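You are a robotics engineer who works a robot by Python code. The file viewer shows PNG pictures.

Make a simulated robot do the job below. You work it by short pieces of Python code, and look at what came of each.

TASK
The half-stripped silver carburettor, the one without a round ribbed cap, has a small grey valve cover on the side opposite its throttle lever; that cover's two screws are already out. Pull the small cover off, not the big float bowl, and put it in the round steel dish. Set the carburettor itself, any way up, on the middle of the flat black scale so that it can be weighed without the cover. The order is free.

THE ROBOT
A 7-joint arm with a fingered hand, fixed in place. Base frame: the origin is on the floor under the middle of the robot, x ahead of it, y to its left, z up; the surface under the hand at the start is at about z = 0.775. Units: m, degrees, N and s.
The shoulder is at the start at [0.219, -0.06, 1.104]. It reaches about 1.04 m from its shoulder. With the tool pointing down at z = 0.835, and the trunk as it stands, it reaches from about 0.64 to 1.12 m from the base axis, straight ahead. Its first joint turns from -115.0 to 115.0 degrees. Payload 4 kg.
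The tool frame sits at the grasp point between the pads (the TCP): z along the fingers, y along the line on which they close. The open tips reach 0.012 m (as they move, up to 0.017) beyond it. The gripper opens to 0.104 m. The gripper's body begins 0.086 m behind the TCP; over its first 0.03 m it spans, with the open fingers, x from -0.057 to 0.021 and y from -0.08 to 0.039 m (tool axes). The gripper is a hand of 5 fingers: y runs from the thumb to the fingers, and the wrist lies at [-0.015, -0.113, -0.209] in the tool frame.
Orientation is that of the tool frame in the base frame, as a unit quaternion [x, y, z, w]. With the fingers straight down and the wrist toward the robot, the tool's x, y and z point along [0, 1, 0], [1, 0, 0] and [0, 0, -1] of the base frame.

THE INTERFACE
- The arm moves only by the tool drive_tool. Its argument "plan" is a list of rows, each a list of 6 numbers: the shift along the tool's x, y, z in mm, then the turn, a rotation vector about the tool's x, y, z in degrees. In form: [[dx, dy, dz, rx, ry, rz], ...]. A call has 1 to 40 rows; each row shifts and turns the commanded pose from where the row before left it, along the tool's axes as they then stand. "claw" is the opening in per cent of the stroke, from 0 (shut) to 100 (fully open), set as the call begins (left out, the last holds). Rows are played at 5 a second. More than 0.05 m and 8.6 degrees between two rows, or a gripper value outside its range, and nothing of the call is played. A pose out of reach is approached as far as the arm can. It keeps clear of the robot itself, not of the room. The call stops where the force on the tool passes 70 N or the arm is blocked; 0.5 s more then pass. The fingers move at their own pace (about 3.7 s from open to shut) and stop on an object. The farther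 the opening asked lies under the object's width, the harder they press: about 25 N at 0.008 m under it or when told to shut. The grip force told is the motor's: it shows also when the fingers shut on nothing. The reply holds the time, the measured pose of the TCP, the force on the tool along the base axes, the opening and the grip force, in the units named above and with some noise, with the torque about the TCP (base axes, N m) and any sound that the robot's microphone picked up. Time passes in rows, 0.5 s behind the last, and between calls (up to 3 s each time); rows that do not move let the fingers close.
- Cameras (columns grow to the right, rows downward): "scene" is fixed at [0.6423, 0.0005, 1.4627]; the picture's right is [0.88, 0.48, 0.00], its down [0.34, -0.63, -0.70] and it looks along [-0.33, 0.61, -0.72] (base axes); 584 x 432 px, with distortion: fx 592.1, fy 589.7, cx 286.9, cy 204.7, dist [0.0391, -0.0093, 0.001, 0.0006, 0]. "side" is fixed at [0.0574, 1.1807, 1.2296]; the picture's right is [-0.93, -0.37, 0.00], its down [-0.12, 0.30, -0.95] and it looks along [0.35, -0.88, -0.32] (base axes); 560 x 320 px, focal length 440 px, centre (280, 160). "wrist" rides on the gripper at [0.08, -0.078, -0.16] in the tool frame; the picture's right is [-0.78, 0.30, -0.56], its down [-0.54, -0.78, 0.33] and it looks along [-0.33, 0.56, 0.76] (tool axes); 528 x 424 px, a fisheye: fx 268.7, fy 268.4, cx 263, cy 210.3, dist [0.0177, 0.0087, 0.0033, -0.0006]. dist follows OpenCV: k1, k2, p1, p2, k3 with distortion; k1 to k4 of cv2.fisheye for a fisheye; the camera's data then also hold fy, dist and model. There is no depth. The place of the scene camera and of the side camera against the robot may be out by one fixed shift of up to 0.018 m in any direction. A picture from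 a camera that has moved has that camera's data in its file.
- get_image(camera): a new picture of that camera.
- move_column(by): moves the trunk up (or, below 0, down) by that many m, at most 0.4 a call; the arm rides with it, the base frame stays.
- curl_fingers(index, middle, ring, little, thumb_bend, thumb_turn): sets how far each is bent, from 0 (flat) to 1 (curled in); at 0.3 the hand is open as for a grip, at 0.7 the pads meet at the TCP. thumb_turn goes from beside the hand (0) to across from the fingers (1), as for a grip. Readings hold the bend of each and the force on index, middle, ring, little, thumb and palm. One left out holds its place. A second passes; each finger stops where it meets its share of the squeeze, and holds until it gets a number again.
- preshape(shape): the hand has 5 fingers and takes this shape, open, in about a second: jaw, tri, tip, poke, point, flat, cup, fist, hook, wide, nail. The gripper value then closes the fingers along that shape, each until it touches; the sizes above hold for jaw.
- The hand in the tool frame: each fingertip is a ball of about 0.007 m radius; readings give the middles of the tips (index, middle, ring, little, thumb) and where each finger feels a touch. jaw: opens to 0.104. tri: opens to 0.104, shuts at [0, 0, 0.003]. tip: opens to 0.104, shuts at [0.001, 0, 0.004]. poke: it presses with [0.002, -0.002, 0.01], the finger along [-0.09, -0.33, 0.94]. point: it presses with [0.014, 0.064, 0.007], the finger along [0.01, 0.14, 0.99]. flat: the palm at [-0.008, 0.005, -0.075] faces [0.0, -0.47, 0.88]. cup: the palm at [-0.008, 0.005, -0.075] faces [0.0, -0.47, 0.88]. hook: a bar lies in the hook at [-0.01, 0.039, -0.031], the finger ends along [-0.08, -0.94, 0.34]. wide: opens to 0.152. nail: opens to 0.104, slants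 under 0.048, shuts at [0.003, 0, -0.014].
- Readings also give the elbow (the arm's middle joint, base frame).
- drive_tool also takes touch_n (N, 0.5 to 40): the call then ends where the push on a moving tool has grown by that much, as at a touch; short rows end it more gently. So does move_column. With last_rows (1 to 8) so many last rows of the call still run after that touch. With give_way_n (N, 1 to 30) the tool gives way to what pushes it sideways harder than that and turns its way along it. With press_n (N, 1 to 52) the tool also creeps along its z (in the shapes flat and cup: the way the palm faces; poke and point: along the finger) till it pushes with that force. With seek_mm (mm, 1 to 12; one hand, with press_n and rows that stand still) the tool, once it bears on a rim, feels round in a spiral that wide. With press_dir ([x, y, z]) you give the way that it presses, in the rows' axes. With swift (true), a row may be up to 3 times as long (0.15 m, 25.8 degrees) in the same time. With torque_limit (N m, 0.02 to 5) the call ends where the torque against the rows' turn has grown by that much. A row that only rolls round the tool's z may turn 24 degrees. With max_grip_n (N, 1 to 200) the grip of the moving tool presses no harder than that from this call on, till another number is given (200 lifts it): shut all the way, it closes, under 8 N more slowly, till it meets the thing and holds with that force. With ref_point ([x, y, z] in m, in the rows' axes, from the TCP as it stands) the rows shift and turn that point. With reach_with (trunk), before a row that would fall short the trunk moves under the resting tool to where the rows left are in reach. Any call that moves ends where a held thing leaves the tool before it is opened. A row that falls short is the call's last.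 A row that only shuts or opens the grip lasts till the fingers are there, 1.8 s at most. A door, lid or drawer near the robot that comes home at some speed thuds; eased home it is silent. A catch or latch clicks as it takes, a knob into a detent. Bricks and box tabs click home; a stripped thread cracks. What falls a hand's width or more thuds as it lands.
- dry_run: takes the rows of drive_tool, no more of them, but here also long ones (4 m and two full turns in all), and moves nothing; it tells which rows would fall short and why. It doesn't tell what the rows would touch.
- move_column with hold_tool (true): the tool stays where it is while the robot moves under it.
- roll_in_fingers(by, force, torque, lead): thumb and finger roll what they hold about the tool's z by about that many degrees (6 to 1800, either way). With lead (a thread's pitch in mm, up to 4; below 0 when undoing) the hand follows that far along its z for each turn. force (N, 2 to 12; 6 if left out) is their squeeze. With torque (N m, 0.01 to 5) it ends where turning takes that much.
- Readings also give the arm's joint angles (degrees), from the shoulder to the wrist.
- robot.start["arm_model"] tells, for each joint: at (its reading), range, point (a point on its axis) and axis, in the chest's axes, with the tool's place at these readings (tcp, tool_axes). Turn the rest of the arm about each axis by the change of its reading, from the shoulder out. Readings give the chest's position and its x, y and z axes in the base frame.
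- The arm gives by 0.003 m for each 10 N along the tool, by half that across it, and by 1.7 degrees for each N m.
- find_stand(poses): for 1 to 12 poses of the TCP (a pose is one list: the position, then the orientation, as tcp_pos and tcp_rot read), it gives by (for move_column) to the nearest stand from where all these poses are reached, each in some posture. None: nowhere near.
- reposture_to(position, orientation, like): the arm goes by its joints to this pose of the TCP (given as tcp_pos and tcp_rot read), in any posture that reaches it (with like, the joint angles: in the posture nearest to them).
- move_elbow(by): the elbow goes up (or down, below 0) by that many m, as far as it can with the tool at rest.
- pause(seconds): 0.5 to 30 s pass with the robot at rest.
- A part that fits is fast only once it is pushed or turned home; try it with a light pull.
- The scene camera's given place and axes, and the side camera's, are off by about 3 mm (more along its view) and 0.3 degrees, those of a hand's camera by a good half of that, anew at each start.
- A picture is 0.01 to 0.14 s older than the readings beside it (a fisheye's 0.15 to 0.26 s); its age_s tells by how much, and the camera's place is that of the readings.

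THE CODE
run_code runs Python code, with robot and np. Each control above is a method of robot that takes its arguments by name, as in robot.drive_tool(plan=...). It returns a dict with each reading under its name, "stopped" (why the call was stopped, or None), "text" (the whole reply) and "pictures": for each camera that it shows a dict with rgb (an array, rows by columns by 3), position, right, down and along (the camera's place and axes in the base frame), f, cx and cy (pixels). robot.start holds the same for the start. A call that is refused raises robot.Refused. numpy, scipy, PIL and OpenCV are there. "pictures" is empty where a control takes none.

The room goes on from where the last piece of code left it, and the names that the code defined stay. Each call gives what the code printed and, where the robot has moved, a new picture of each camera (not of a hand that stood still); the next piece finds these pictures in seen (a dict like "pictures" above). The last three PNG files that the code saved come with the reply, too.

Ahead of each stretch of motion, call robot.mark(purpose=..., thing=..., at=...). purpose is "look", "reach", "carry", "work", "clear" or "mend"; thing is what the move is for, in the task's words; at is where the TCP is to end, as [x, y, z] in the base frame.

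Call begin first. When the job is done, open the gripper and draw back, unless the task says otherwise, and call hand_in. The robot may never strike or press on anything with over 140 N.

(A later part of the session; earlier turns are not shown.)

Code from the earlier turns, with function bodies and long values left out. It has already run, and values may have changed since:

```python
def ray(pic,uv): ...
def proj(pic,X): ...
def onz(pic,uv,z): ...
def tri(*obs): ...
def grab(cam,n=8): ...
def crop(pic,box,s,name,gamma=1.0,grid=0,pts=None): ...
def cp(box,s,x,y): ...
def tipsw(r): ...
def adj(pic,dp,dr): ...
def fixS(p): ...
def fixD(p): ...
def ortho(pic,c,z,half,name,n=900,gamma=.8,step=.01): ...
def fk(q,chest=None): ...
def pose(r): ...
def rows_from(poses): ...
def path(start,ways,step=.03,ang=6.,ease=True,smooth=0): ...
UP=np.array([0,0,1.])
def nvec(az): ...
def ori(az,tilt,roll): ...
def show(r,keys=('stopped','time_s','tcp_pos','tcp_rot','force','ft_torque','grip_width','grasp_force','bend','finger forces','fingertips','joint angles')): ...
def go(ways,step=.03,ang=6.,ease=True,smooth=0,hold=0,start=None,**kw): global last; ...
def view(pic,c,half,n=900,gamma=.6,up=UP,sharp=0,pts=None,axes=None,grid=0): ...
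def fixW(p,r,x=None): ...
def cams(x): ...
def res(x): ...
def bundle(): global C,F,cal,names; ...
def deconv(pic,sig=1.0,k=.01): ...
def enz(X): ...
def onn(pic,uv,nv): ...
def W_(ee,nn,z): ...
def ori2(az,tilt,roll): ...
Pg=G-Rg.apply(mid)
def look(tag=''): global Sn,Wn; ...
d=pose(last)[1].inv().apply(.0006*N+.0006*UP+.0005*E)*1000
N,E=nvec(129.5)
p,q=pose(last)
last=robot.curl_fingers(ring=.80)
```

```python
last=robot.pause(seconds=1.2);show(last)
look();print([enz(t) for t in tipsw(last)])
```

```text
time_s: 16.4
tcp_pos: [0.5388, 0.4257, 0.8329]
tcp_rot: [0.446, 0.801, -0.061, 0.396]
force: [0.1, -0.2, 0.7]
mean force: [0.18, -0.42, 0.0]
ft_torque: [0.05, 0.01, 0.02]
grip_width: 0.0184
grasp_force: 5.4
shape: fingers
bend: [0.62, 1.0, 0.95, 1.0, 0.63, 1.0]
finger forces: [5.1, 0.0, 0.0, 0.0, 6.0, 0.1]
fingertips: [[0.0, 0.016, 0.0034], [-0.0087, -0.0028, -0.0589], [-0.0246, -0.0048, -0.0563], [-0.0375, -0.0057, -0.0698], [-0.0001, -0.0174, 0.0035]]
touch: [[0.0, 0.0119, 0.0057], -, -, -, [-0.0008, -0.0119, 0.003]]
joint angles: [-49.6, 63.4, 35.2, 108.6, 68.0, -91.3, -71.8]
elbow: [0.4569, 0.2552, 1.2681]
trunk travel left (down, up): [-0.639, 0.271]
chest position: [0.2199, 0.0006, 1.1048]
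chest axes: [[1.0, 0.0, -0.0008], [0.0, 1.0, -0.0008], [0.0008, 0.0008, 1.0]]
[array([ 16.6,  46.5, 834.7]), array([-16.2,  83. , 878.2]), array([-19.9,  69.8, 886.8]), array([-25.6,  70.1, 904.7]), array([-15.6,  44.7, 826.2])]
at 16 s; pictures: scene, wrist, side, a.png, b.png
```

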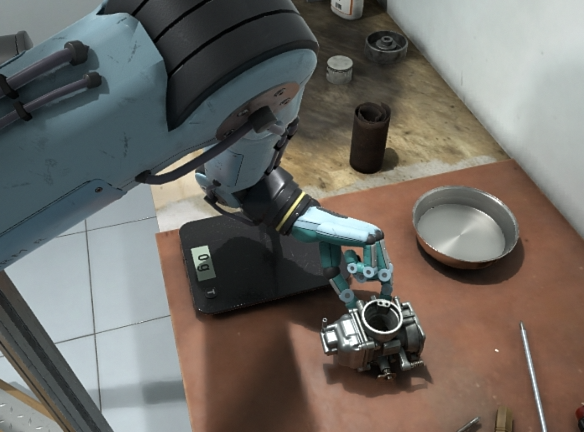

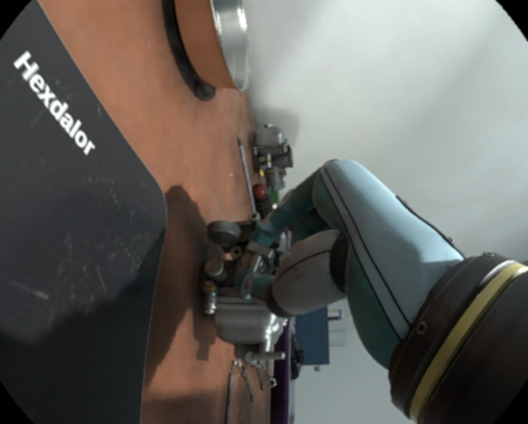

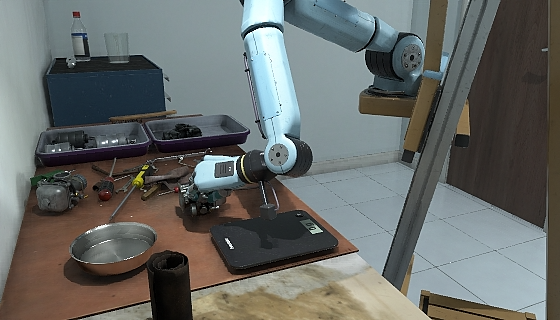

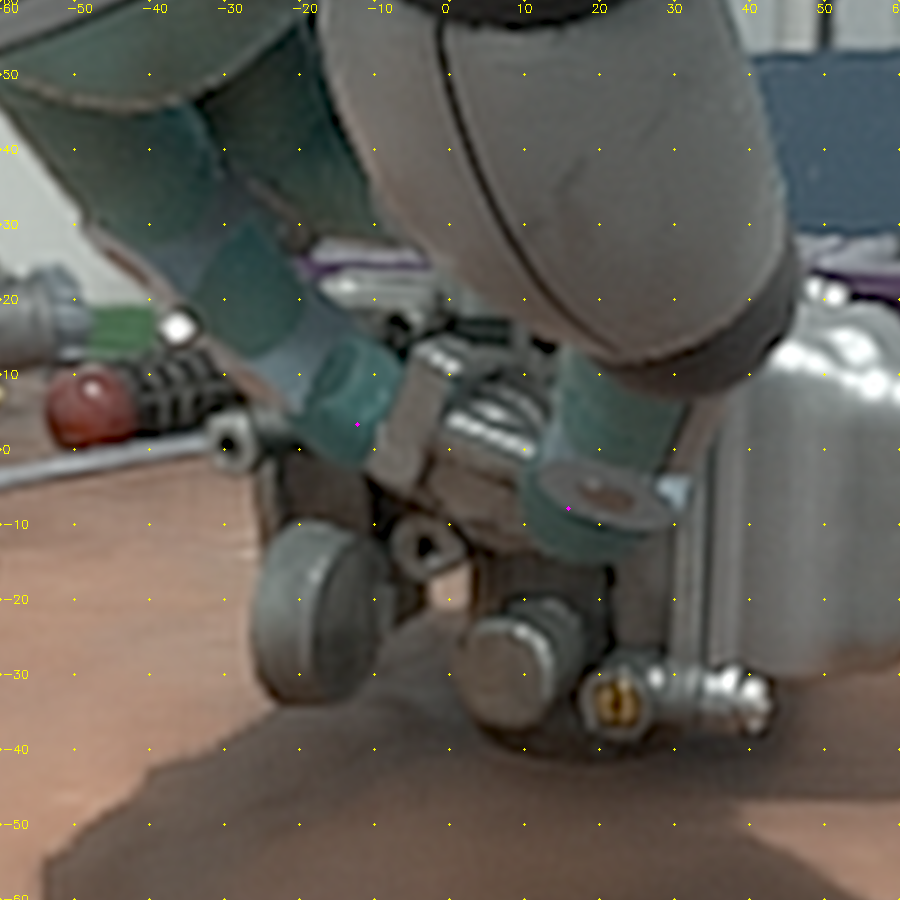

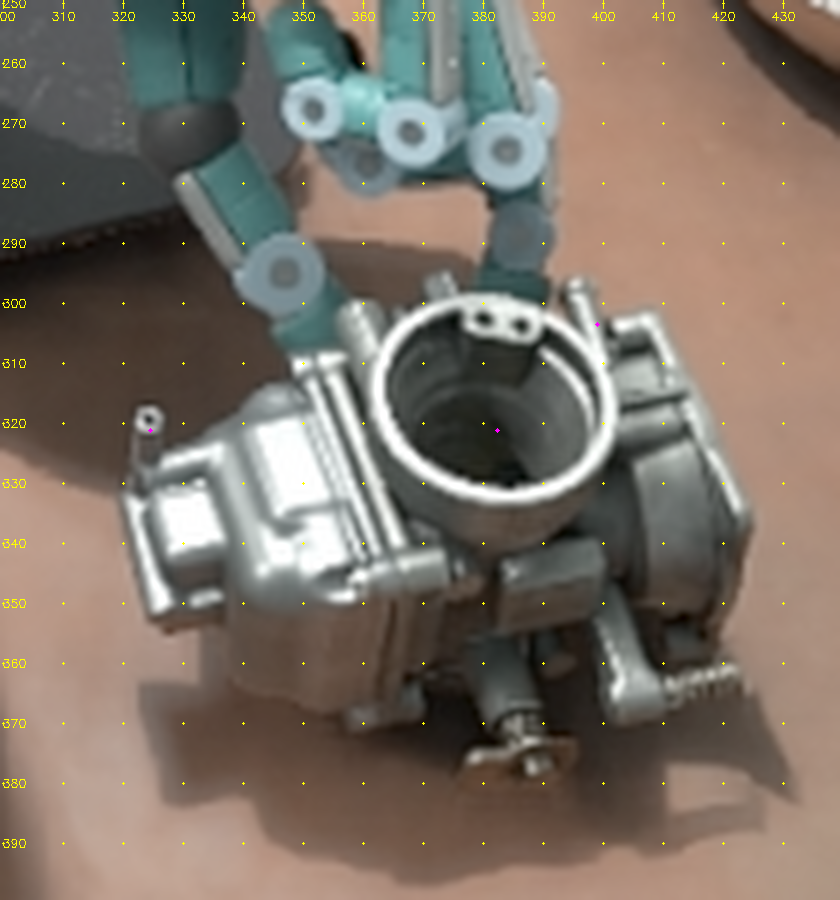

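```python
last=robot.curl_fingers(middle=.88,ring=.80,little=.82);show(last)
look();print([enz(t) for t in tipsw(last)])
```

```text
time_s: 17.3
tcp_pos: [0.5388, 0.4257, 0.8329]
tcp_rot: [0.446, 0.801, -0.061, 0.396]
force: [-0.5, -0.4, 0.7]
mean force: [0.5, -0.56, -0.09]
ft_torque: [0.02, 0.01, 0.01]
grip_width: 0.0184
grasp_force: 4.8
shape: fingers
bend: [0.62, 0.97, 0.92, 0.96, 0.63, 1.0]
finger forces: [4.8, 0.1, 0.0, 0.0, 5.9, 0.0]
fingertips: [[0.0, 0.016, 0.0034], [-0.0092, -0.005, -0.0531], [-0.025, -0.0078, -0.0493], [-0.0357, -0.0064, -0.0625], [-0.0001, -0.0174, 0.0035]]
touch: [[-0.0003, 0.0114, 0.0049], -, -, -, [-0.0012, -0.0126, 0.0029]]
joint angles: [-49.6, 63.4, 35.2, 108.6, 68.0, -91.3, -71.8]
elbow: [0.4569, 0.2552, 1.2681]
trunk travel left (down, up): [-0.639, 0.271]
chest position: [0.2199, 0.0006, 1.1048]
chest axes: [[1.0, 0.0, -0.0008], [0.0, 1.0, -0.0008], [0.0008, 0.0008, 1.0]]
[array([ 16.6,  46.5, 834.7]), array([-17.2,  78.5, 874. ]), array([-21.3,  64.5, 881.6]), array([-24.4,  66.2, 898.3]), array([-15.6,  44.7, 826.2])]
at 17 s; pictures: scene, wrist, side, a.png, b.png
```

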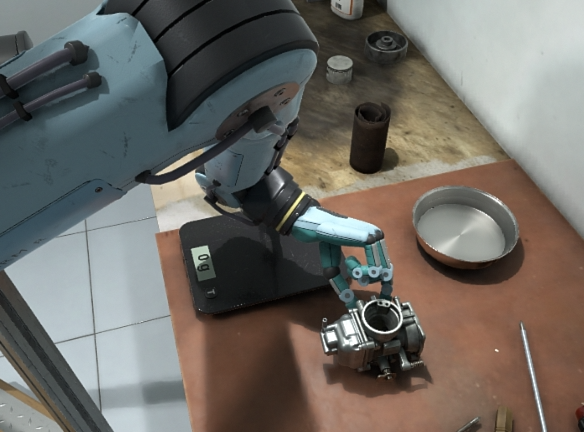

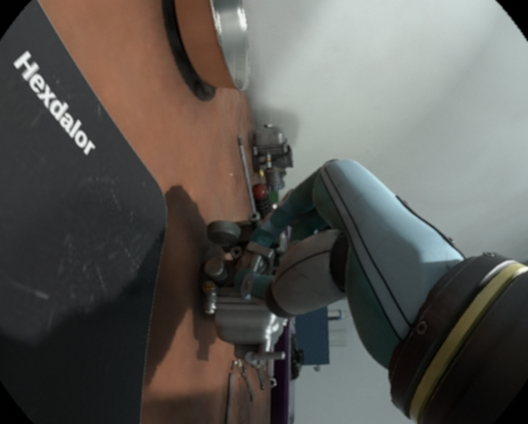

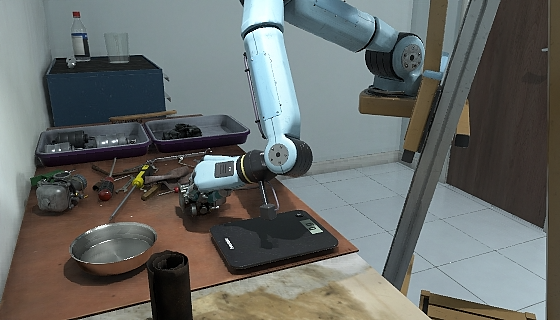

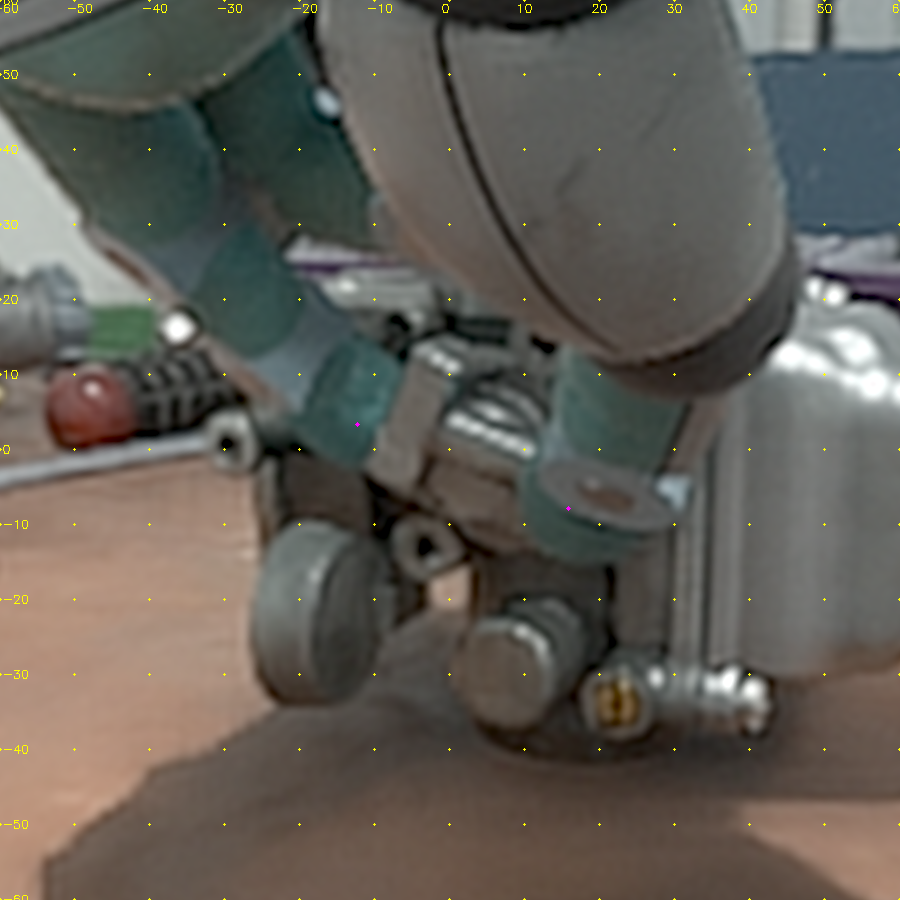

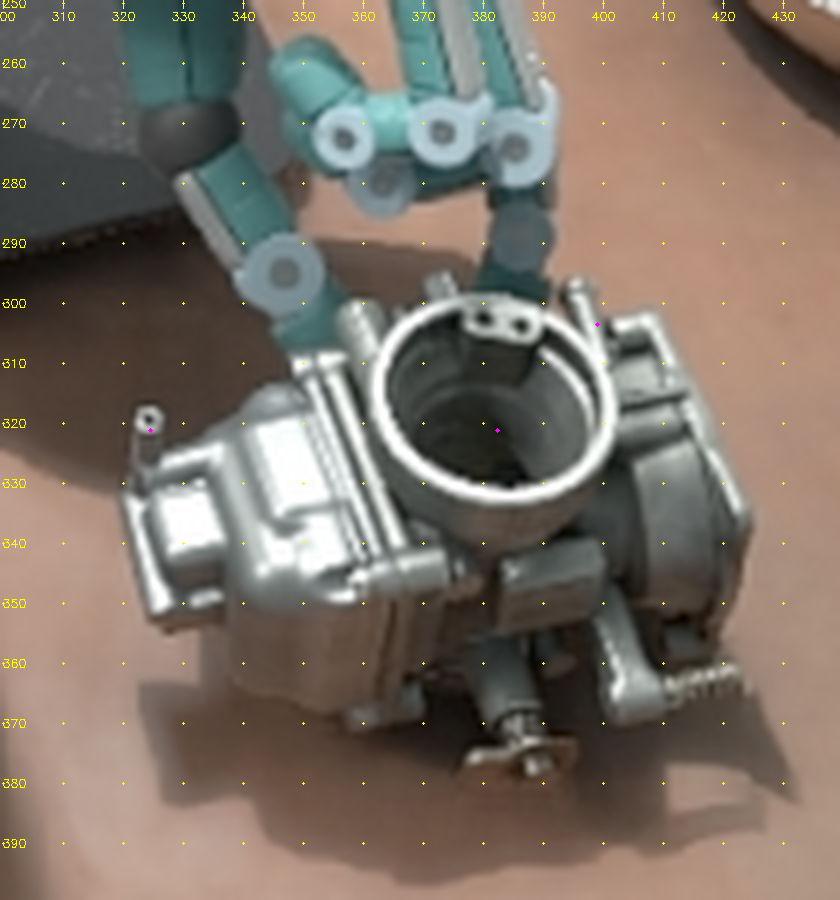

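```python
def brief(r):print(r['time_s'],r['stopped'],'bend',r['bend'],'ff',r['finger forces'],'F',r.get('mean force',r['force']),'w',r['grip_width'],'ring',r['fingertips'][2],enz(tipsw(r)[2]))
for i in range(5):
    last=robot.curl_fingers(ring=.78,little=.85);brief(last)
    if last['fingertips'][2][2]>-.027 or last['finger forces'][2]>.5:break
look()
```

```text
18.2 None bend [0.62, 0.94, 0.88, 0.93, 0.63, 1.0] ff [5.0, 0.0, 0.0, 0.1, 5.9, 0.0] F [0.64, -0.46, 0.01] w 0.0184 ring [-0.0248, -0.01, -0.0415] [-21.8  59.  875.6]
19.1 None bend [0.62, 0.92, 0.86, 0.91, 0.63, 1.0] ff [5.0, 0.1, 0.1, 0.0, 5.9, 0.1] F [0.46, -0.74, -0.1] w 0.0184 ring [-0.0248, -0.0125, -0.0359] [-23.   55.  871.3]
20.0 None bend [0.62, 0.89, 0.83, 0.89, 0.63, 1.0] ff [5.0, 0.1, 0.0, 0.0, 5.9, 0.1] F [0.31, -0.32, 0.16] w 0.0184 ring [-0.0249, -0.0117, -0.0291] [-20.7  50.2 866.8]
20.9 None bend [0.62, 0.88, 0.81, 0.87, 0.63, 1.0] ff [5.1, 0.0, 0.0, 0.1, 5.8, 0.1] F [0.55, -0.72, -0.09] w 0.0184 ring [-0.0253, -0.0106, -0.0216] [-18.1  44.7 862.3]
at 21 s; pictures: scene, wrist, side, a.png, b.png
```

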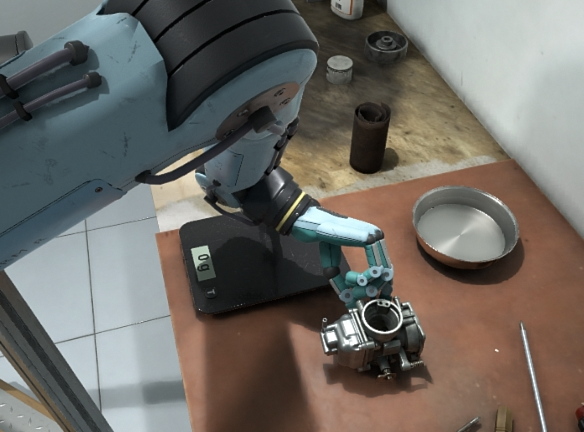

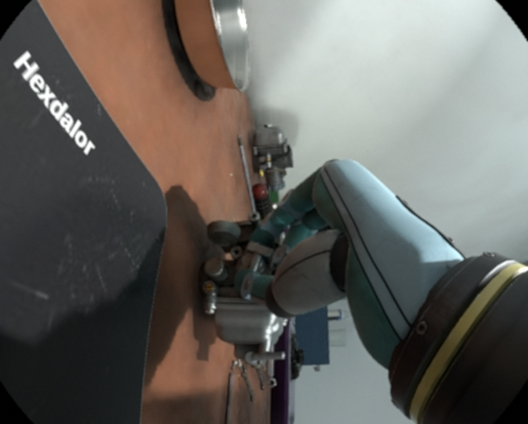

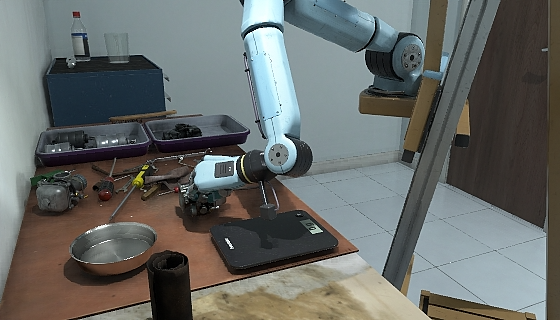

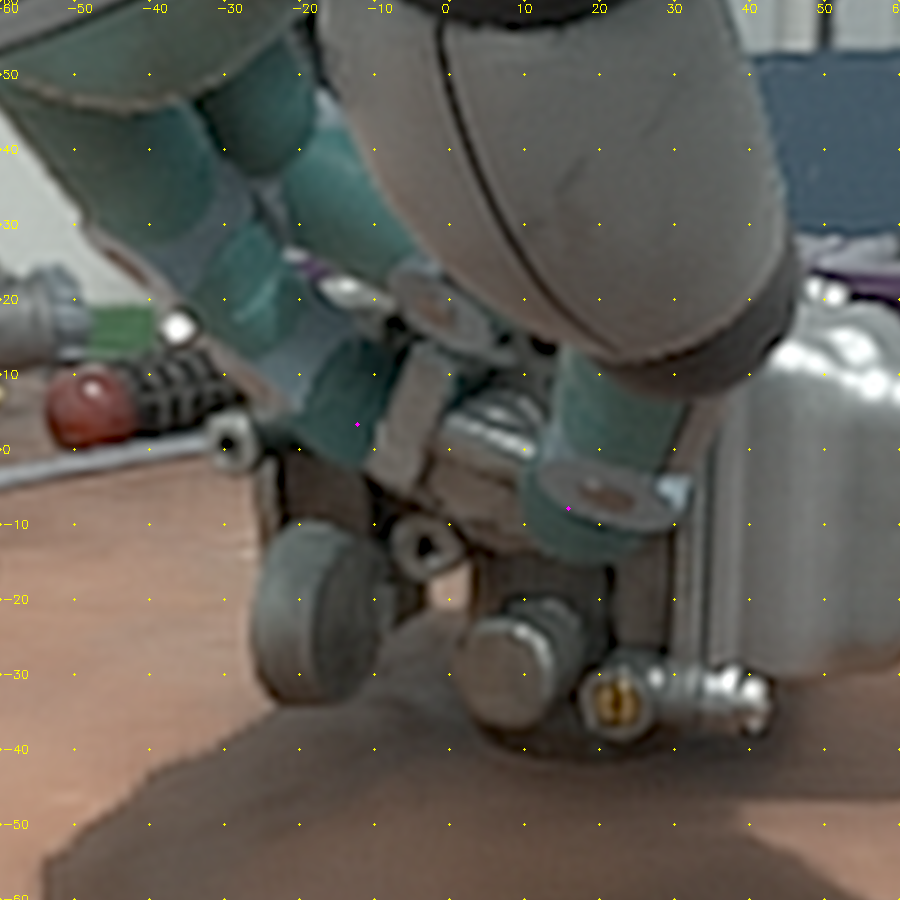

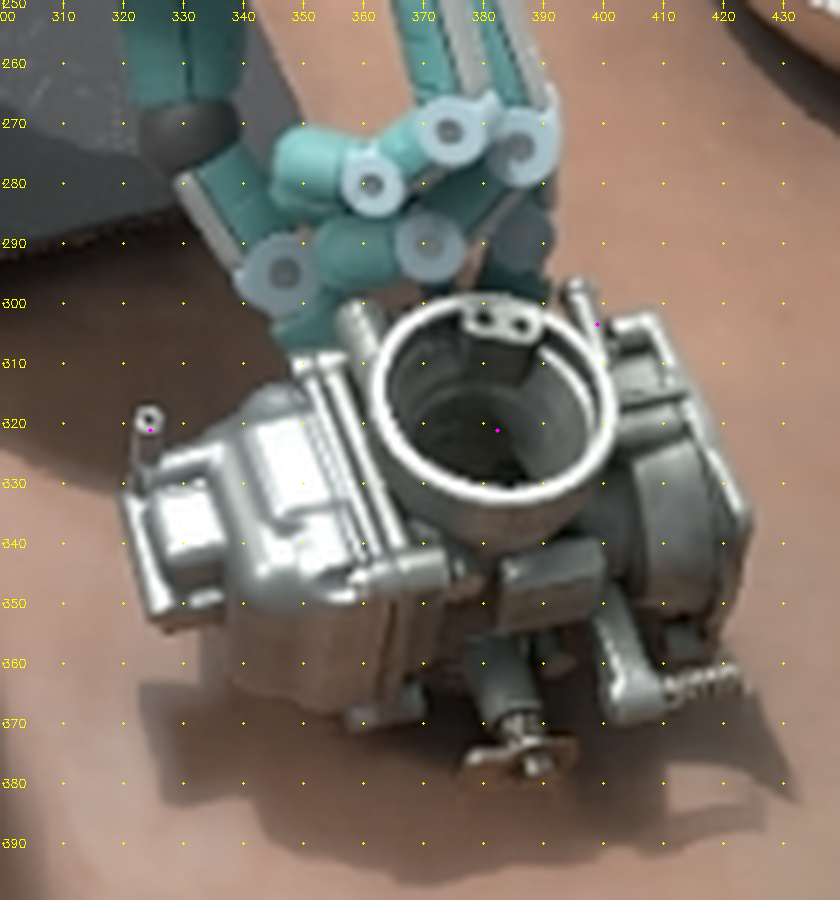

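```python
last=robot.curl_fingers(index=.70,thumb_bend=.70,ring=.81,little=.87);show(last)
look()
```

```text
time_s: 21.9
tcp_pos: [0.5383, 0.4242, 0.8353]
tcp_rot: [0.446, 0.801, -0.06, 0.396]
force: [-1.8, 1.3, 2.0]
mean force: [-1.22, 0.11, 1.28]
ft_torque: [0.07, -0.03, 0.0]
grip_width: 0.0194
grasp_force: 4.0
shape: fingers
bend: [0.6, 0.88, 0.81, 0.87, 0.68, 1.0]
finger forces: [3.5, 0.1, 0.1, 0.1, 4.5, 0.1]
fingertips: [[0.0032, 0.0166, 0.0072], [-0.009, -0.0136, -0.0335], [-0.025, -0.0126, -0.0226], [-0.0322, -0.0139, -0.0434], [-0.001, -0.0167, 0.0043]]
touch: [[0.0042, 0.0116, 0.007], -, -, -, [-0.0011, -0.0116, 0.0058]]
joint angles: [-49.7, 63.3, 35.3, 108.6, 68.2, -91.4, -71.9]
elbow: [0.4543, 0.2526, 1.2686]
trunk travel left (down, up): [-0.639, 0.271]
chest position: [0.2197, 0.0006, 1.1048]
chest axes: [[1.0, 0.0, -0.0007], [0.0, 1.0, -0.0008], [0.0007, 0.0008, 1.0]]
at 22 s; pictures: scene, wrist, side, a.png, b.png
```

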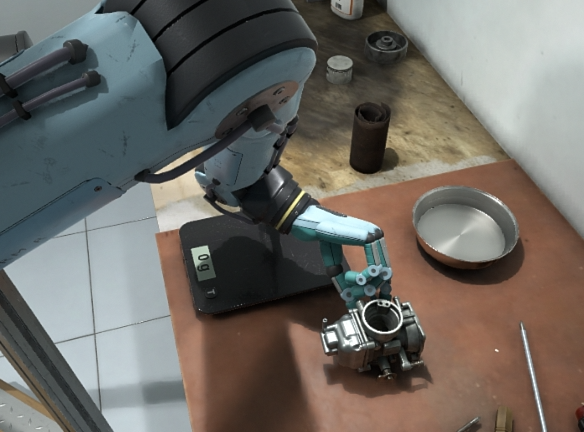

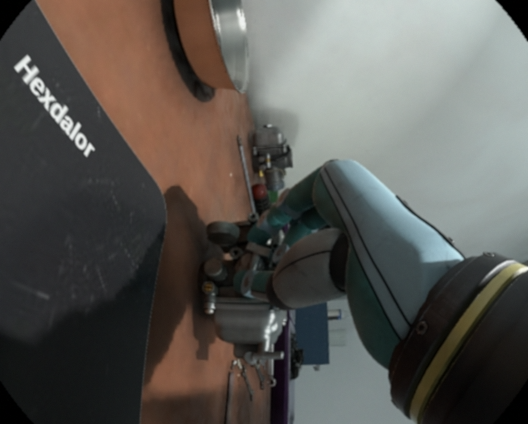

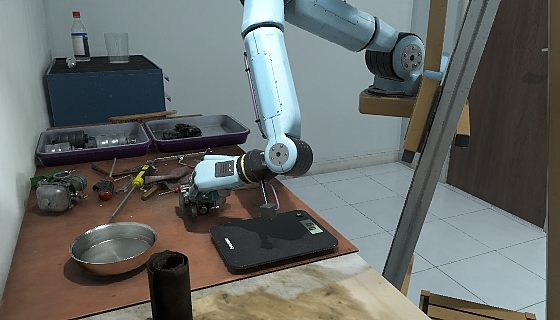

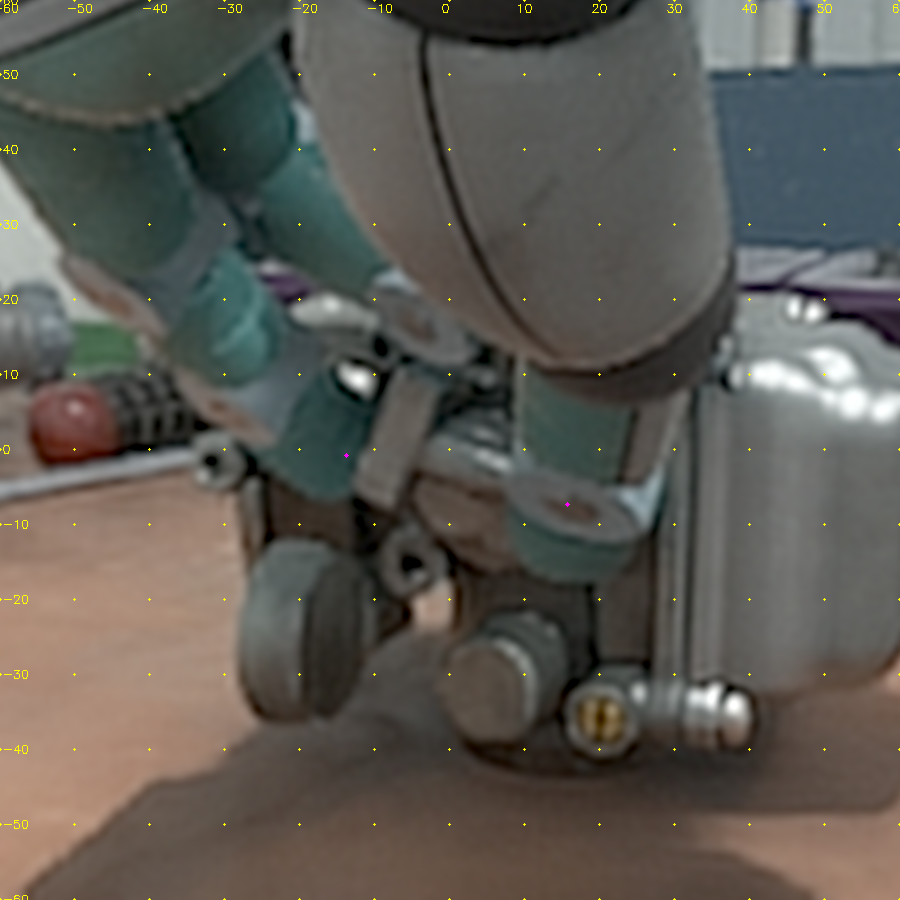

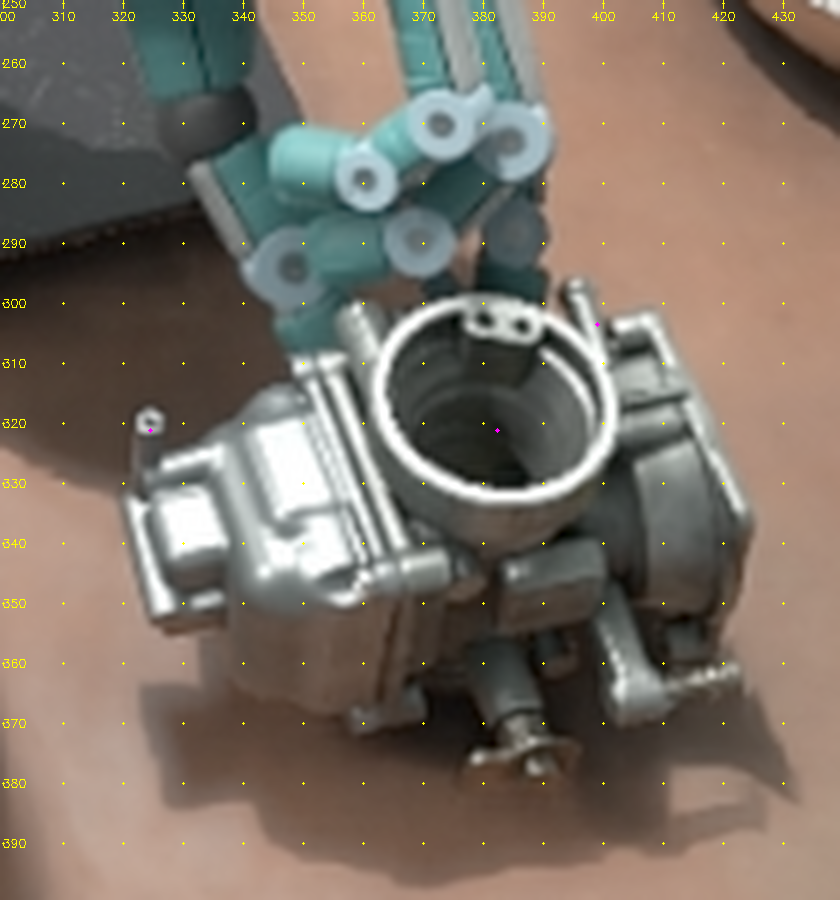

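```python
last=robot.curl_fingers(index=.76,thumb_bend=.80);show(last)
look();print([enz(t) for t in tipsw(last)])
```

```text
time_s: 22.8
tcp_pos: [0.5387, 0.4242, 0.8352]
tcp_rot: [0.445, 0.801, -0.058, 0.396]
force: [0.1, 0.6, 2.4]
mean force: [-1.45, 0.98, 2.44]
ft_torque: [0.08, -0.05, 0.0]
grip_width: 0.0179
grasp_force: 10.2
shape: fingers
bend: [0.58, 0.88, 0.81, 0.87, 0.68, 1.0]
finger forces: [10.1, 0.0, 0.0, 0.1, 9.9, 0.0]
fingertips: [[0.0056, 0.0186, 0.006], [-0.009, -0.0136, -0.0335], [-0.025, -0.0126, -0.0226], [-0.0322, -0.0139, -0.0434], [0.0, -0.0126, 0.0041]]
touch: [[0.0066, 0.0145, 0.0071], -, -, -, [0.0002, -0.0081, 0.0038]]
joint angles: [-49.7, 63.3, 35.3, 108.6, 68.1, -91.4, -71.8]
elbow: [0.4543, 0.2526, 1.2686]
trunk travel left (down, up): [-0.639, 0.271]
chest position: [0.2198, 0.0006, 1.1048]
chest axes: [[1.0, 0.0, -0.0007], [0.0, 1.0, -0.0008], [0.0007, 0.0008, 1.0]]
[array([ 19.6,  47.7, 832.1]), array([-22.3,  63.2, 860.6]), array([-21.3,  44.2, 864.4]), array([-28.2,  53.5, 883.2]), array([-11.7,  43.3, 829.1])]
at 23 s; pictures: scene, wrist, side, a.png, b.png
```

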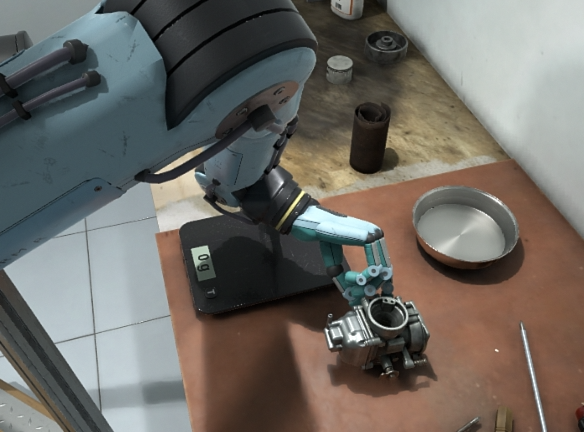

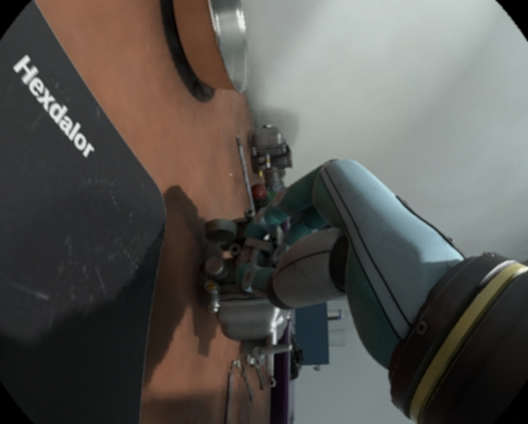

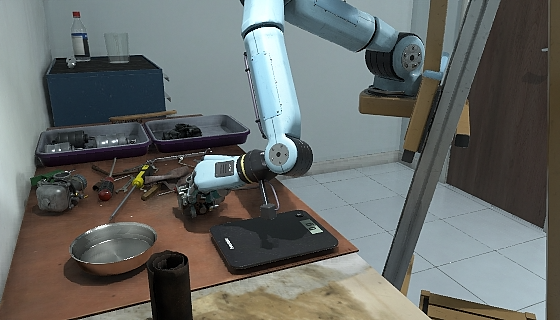

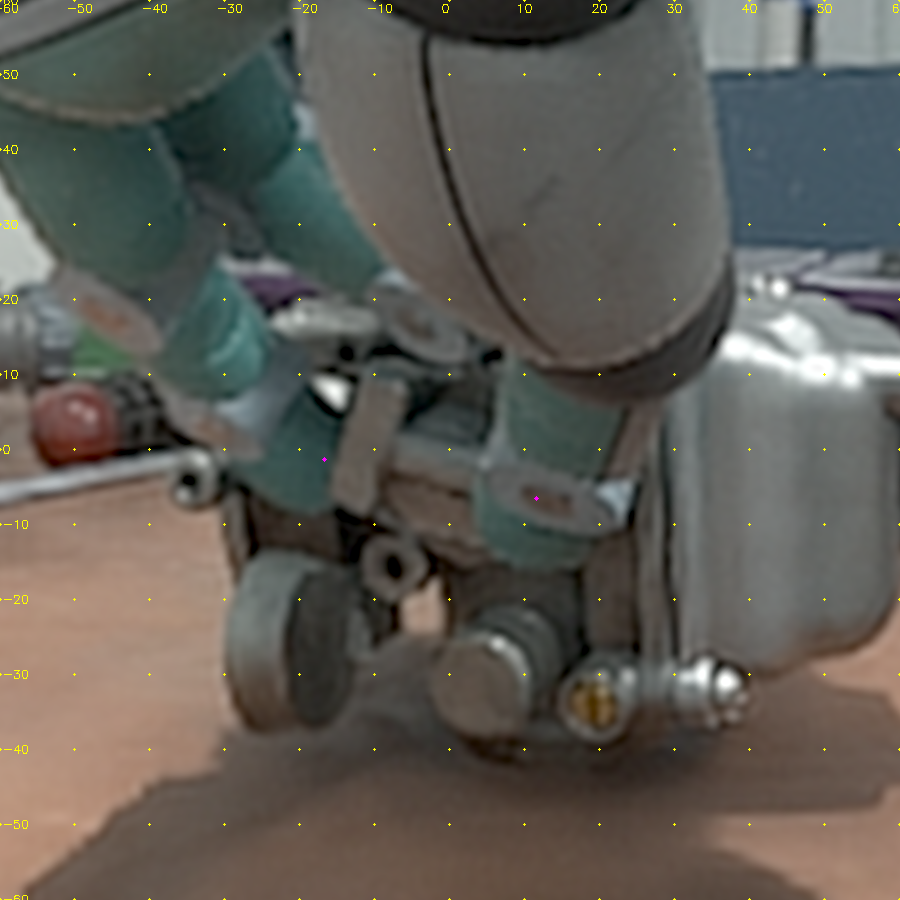

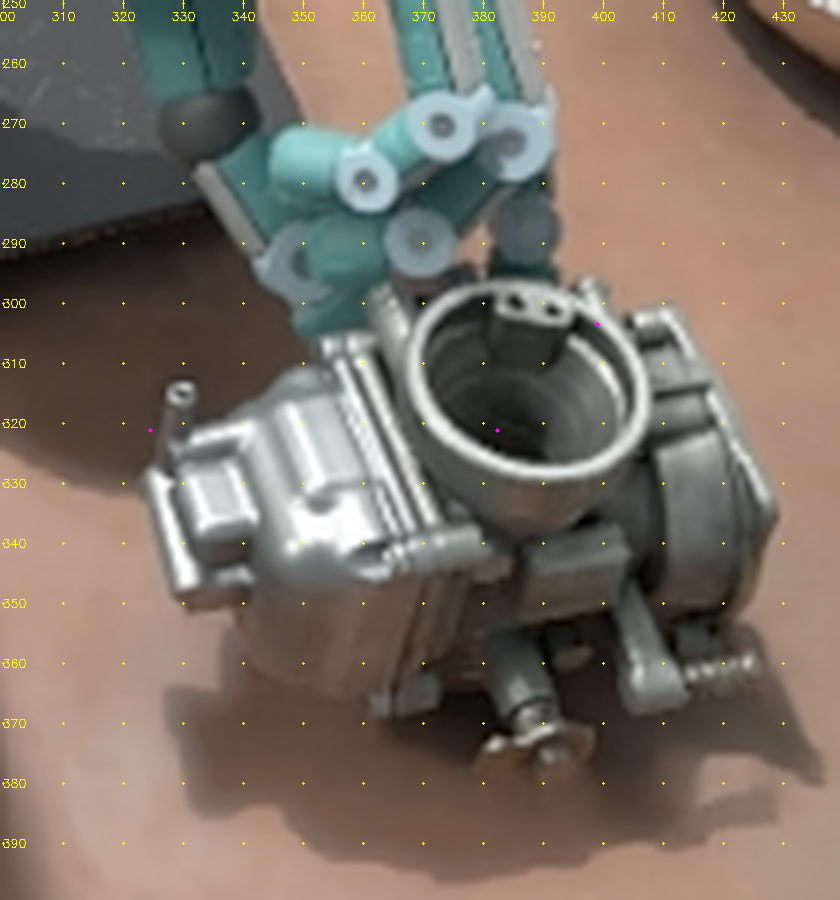

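```python
r6=last;W6=Wn;S6=Sn
last=robot.curl_fingers(ring=.72);brief(last)
if last['finger forces'][2]<.5 and last['fingertips'][2][2]<-.014:
    last=robot.curl_fingers(ring=.70)
show(last)
look();print([enz(t) for t in tipsw(last)])
```

```text
23.7 None bend [0.58, 0.88, 0.76, 0.87, 0.67, 1.0] ff [8.7, 0.0, 2.5, 0.0, 9.3, 0.0] F [-0.87, 0.59, 1.79] w 0.0176 ring [-0.0262, -0.0053, -0.0122] [-12.2  36.4 859.8]
time_s: 23.7
tcp_pos: [0.5386, 0.424, 0.8349]
tcp_rot: [0.445, 0.801, -0.06, 0.396]
force: [-2.0, 1.2, 1.4]
mean force: [-0.87, 0.59, 1.79]
ft_torque: [-0.03, -0.03, -0.02]
grip_width: 0.0176
grasp_force: 10.6
shape: fingers
bend: [0.58, 0.88, 0.76, 0.87, 0.67, 1.0]
finger forces: [8.7, 0.0, 2.5, 0.0, 9.3, 0.0]
fingertips: [[0.0071, 0.0195, 0.0063], [-0.0102, -0.013, -0.0342], [-0.0262, -0.0053, -0.0122], [-0.0322, -0.0139, -0.0434], [-0.0012, -0.012, 0.0035]]
touch: [[0.0064, 0.0156, 0.006], -, [-0.0289, -0.0071, -0.0064], -, [-0.0001, -0.0066, 0.0035]]
joint angles: [-49.7, 63.4, 35.3, 108.6, 68.2, -91.3, -72.0]
elbow: [0.4543, 0.2526, 1.2686]
trunk travel left (down, up): [-0.639, 0.271]
chest position: [0.2198, 0.0006, 1.1048]
chest axes: [[1.0, 0.0, -0.0007], [0.0, 1.0, -0.0008], [0.0007, 0.0008, 1.0]]
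heard: pop
[array([ 20.5,  48.5, 830.7]), array([-22.2,  62.8, 861.8]), array([-12.2,  36.4, 859.8]), array([-28.2,  53.6, 883. ]), array([-11.7,  42.8, 830.3])]
at 24 s; pictures: scene, wrist, side, a.png, b.png
```

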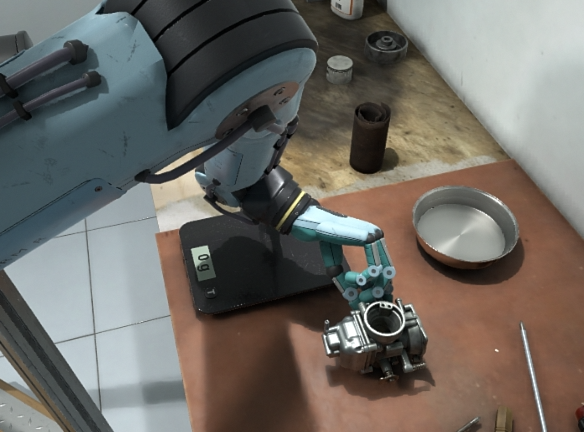

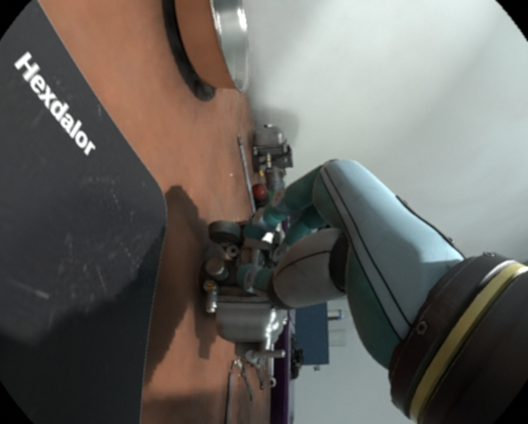

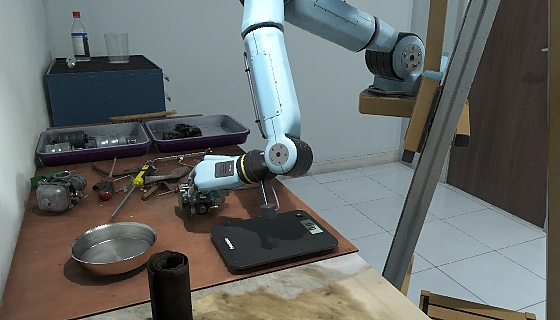

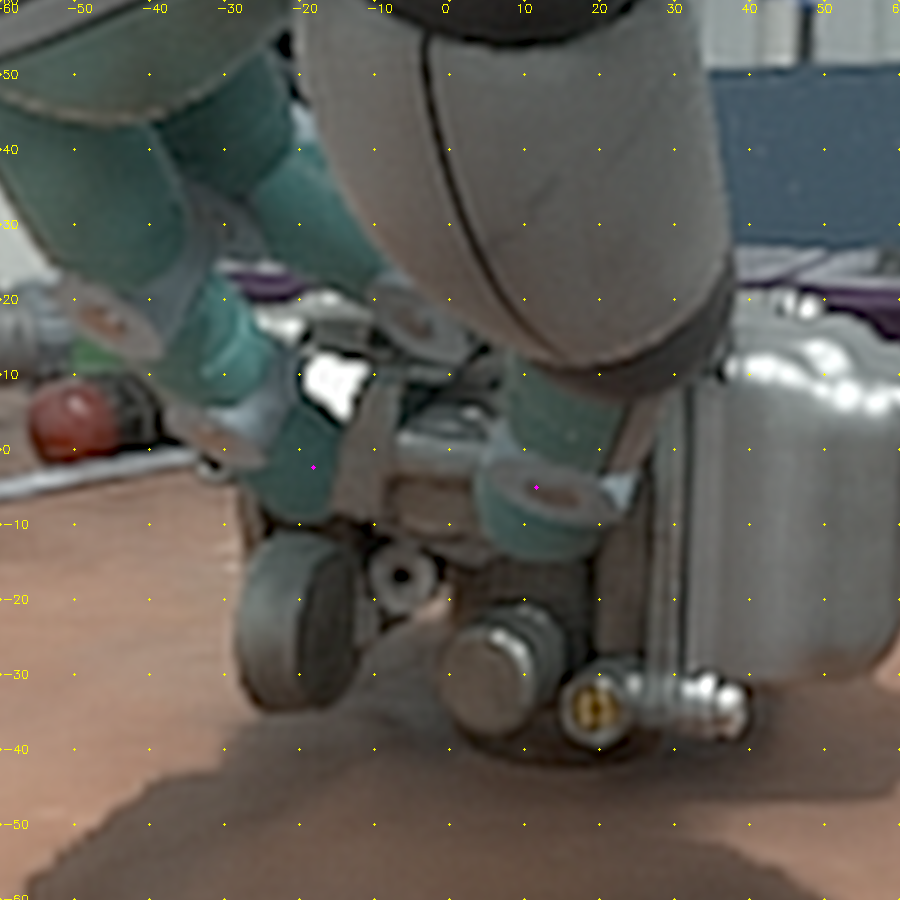

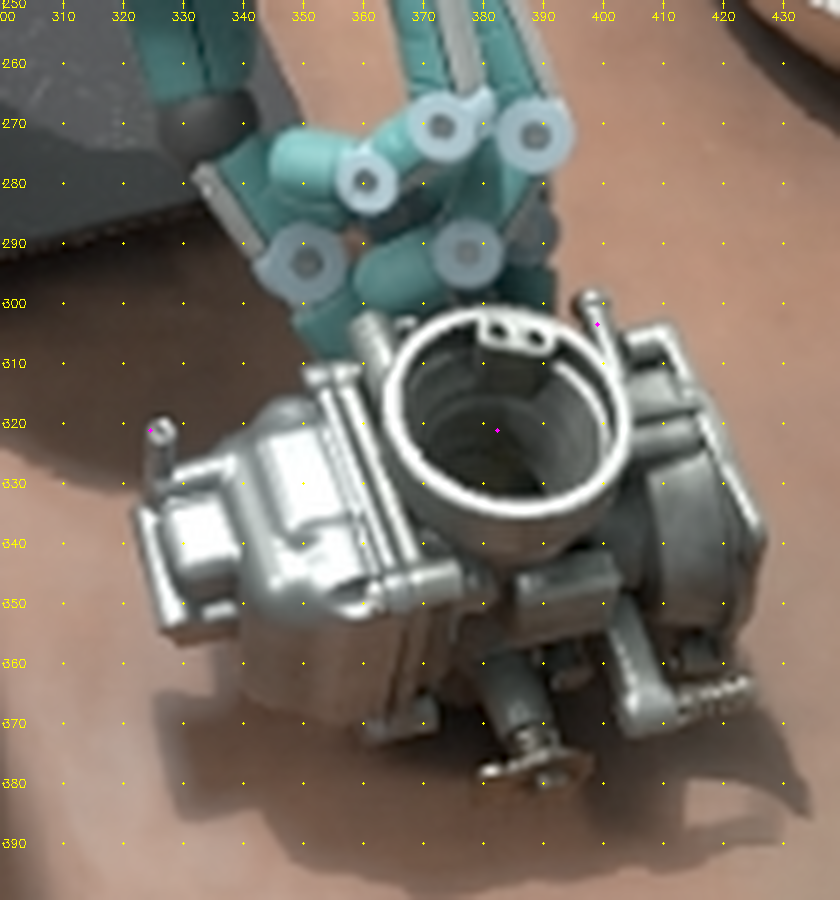

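```python
p,q=pose(last);N,E=nvec(131)
tgt=p+.025*N+.002*UP
robot.mark(purpose='work',thing='small grey valve cover',at=tgt.tolist())
go([(tgt,q)],.005,5)
look()
```

```text
7 rows
time_s: 25.5
tcp_pos: [0.5228, 0.4433, 0.836]
tcp_rot: [0.445, 0.802, -0.06, 0.395]
force: [-0.8, 0.1, 0.4]
ft_torque: [0.02, -0.03, 0.01]
grip_width: 0.0176
grasp_force: 9.3
shape: fingers
bend: [0.58, 0.88, 0.74, 0.87, 0.67, 1.0]
finger forces: [8.6, 0.1, 0.0, 0.0, 9.3, 0.0]
fingertips: [[0.0071, 0.0195, 0.0063], [-0.0095, -0.0121, -0.0344], [-0.0275, -0.0001, -0.0069], [-0.0322, -0.0139, -0.0434], [-0.0012, -0.012, 0.0035]]
touch: [[0.0061, 0.015, 0.0059], -, -, -, [-0.0001, -0.0067, 0.0043]]
joint angles: [-51.9, 64.2, 35.9, 105.9, 69.7, -92.1, -73.2]
elbow: [0.4441, 0.2667, 1.2591]
joints allow a turn about the tool's z of: [280.0, -80.0]
trunk travel left (down, up): [-0.639, 0.271]
chest position: [0.2199, 0.0006, 1.1048]
chest axes: [[1.0, 0.0, -0.0008], [0.0, 1.0, -0.0009], [0.0008, 0.0009, 1.0]]
at 26 s; pictures: scene, wrist, side, a.png, b.png
```

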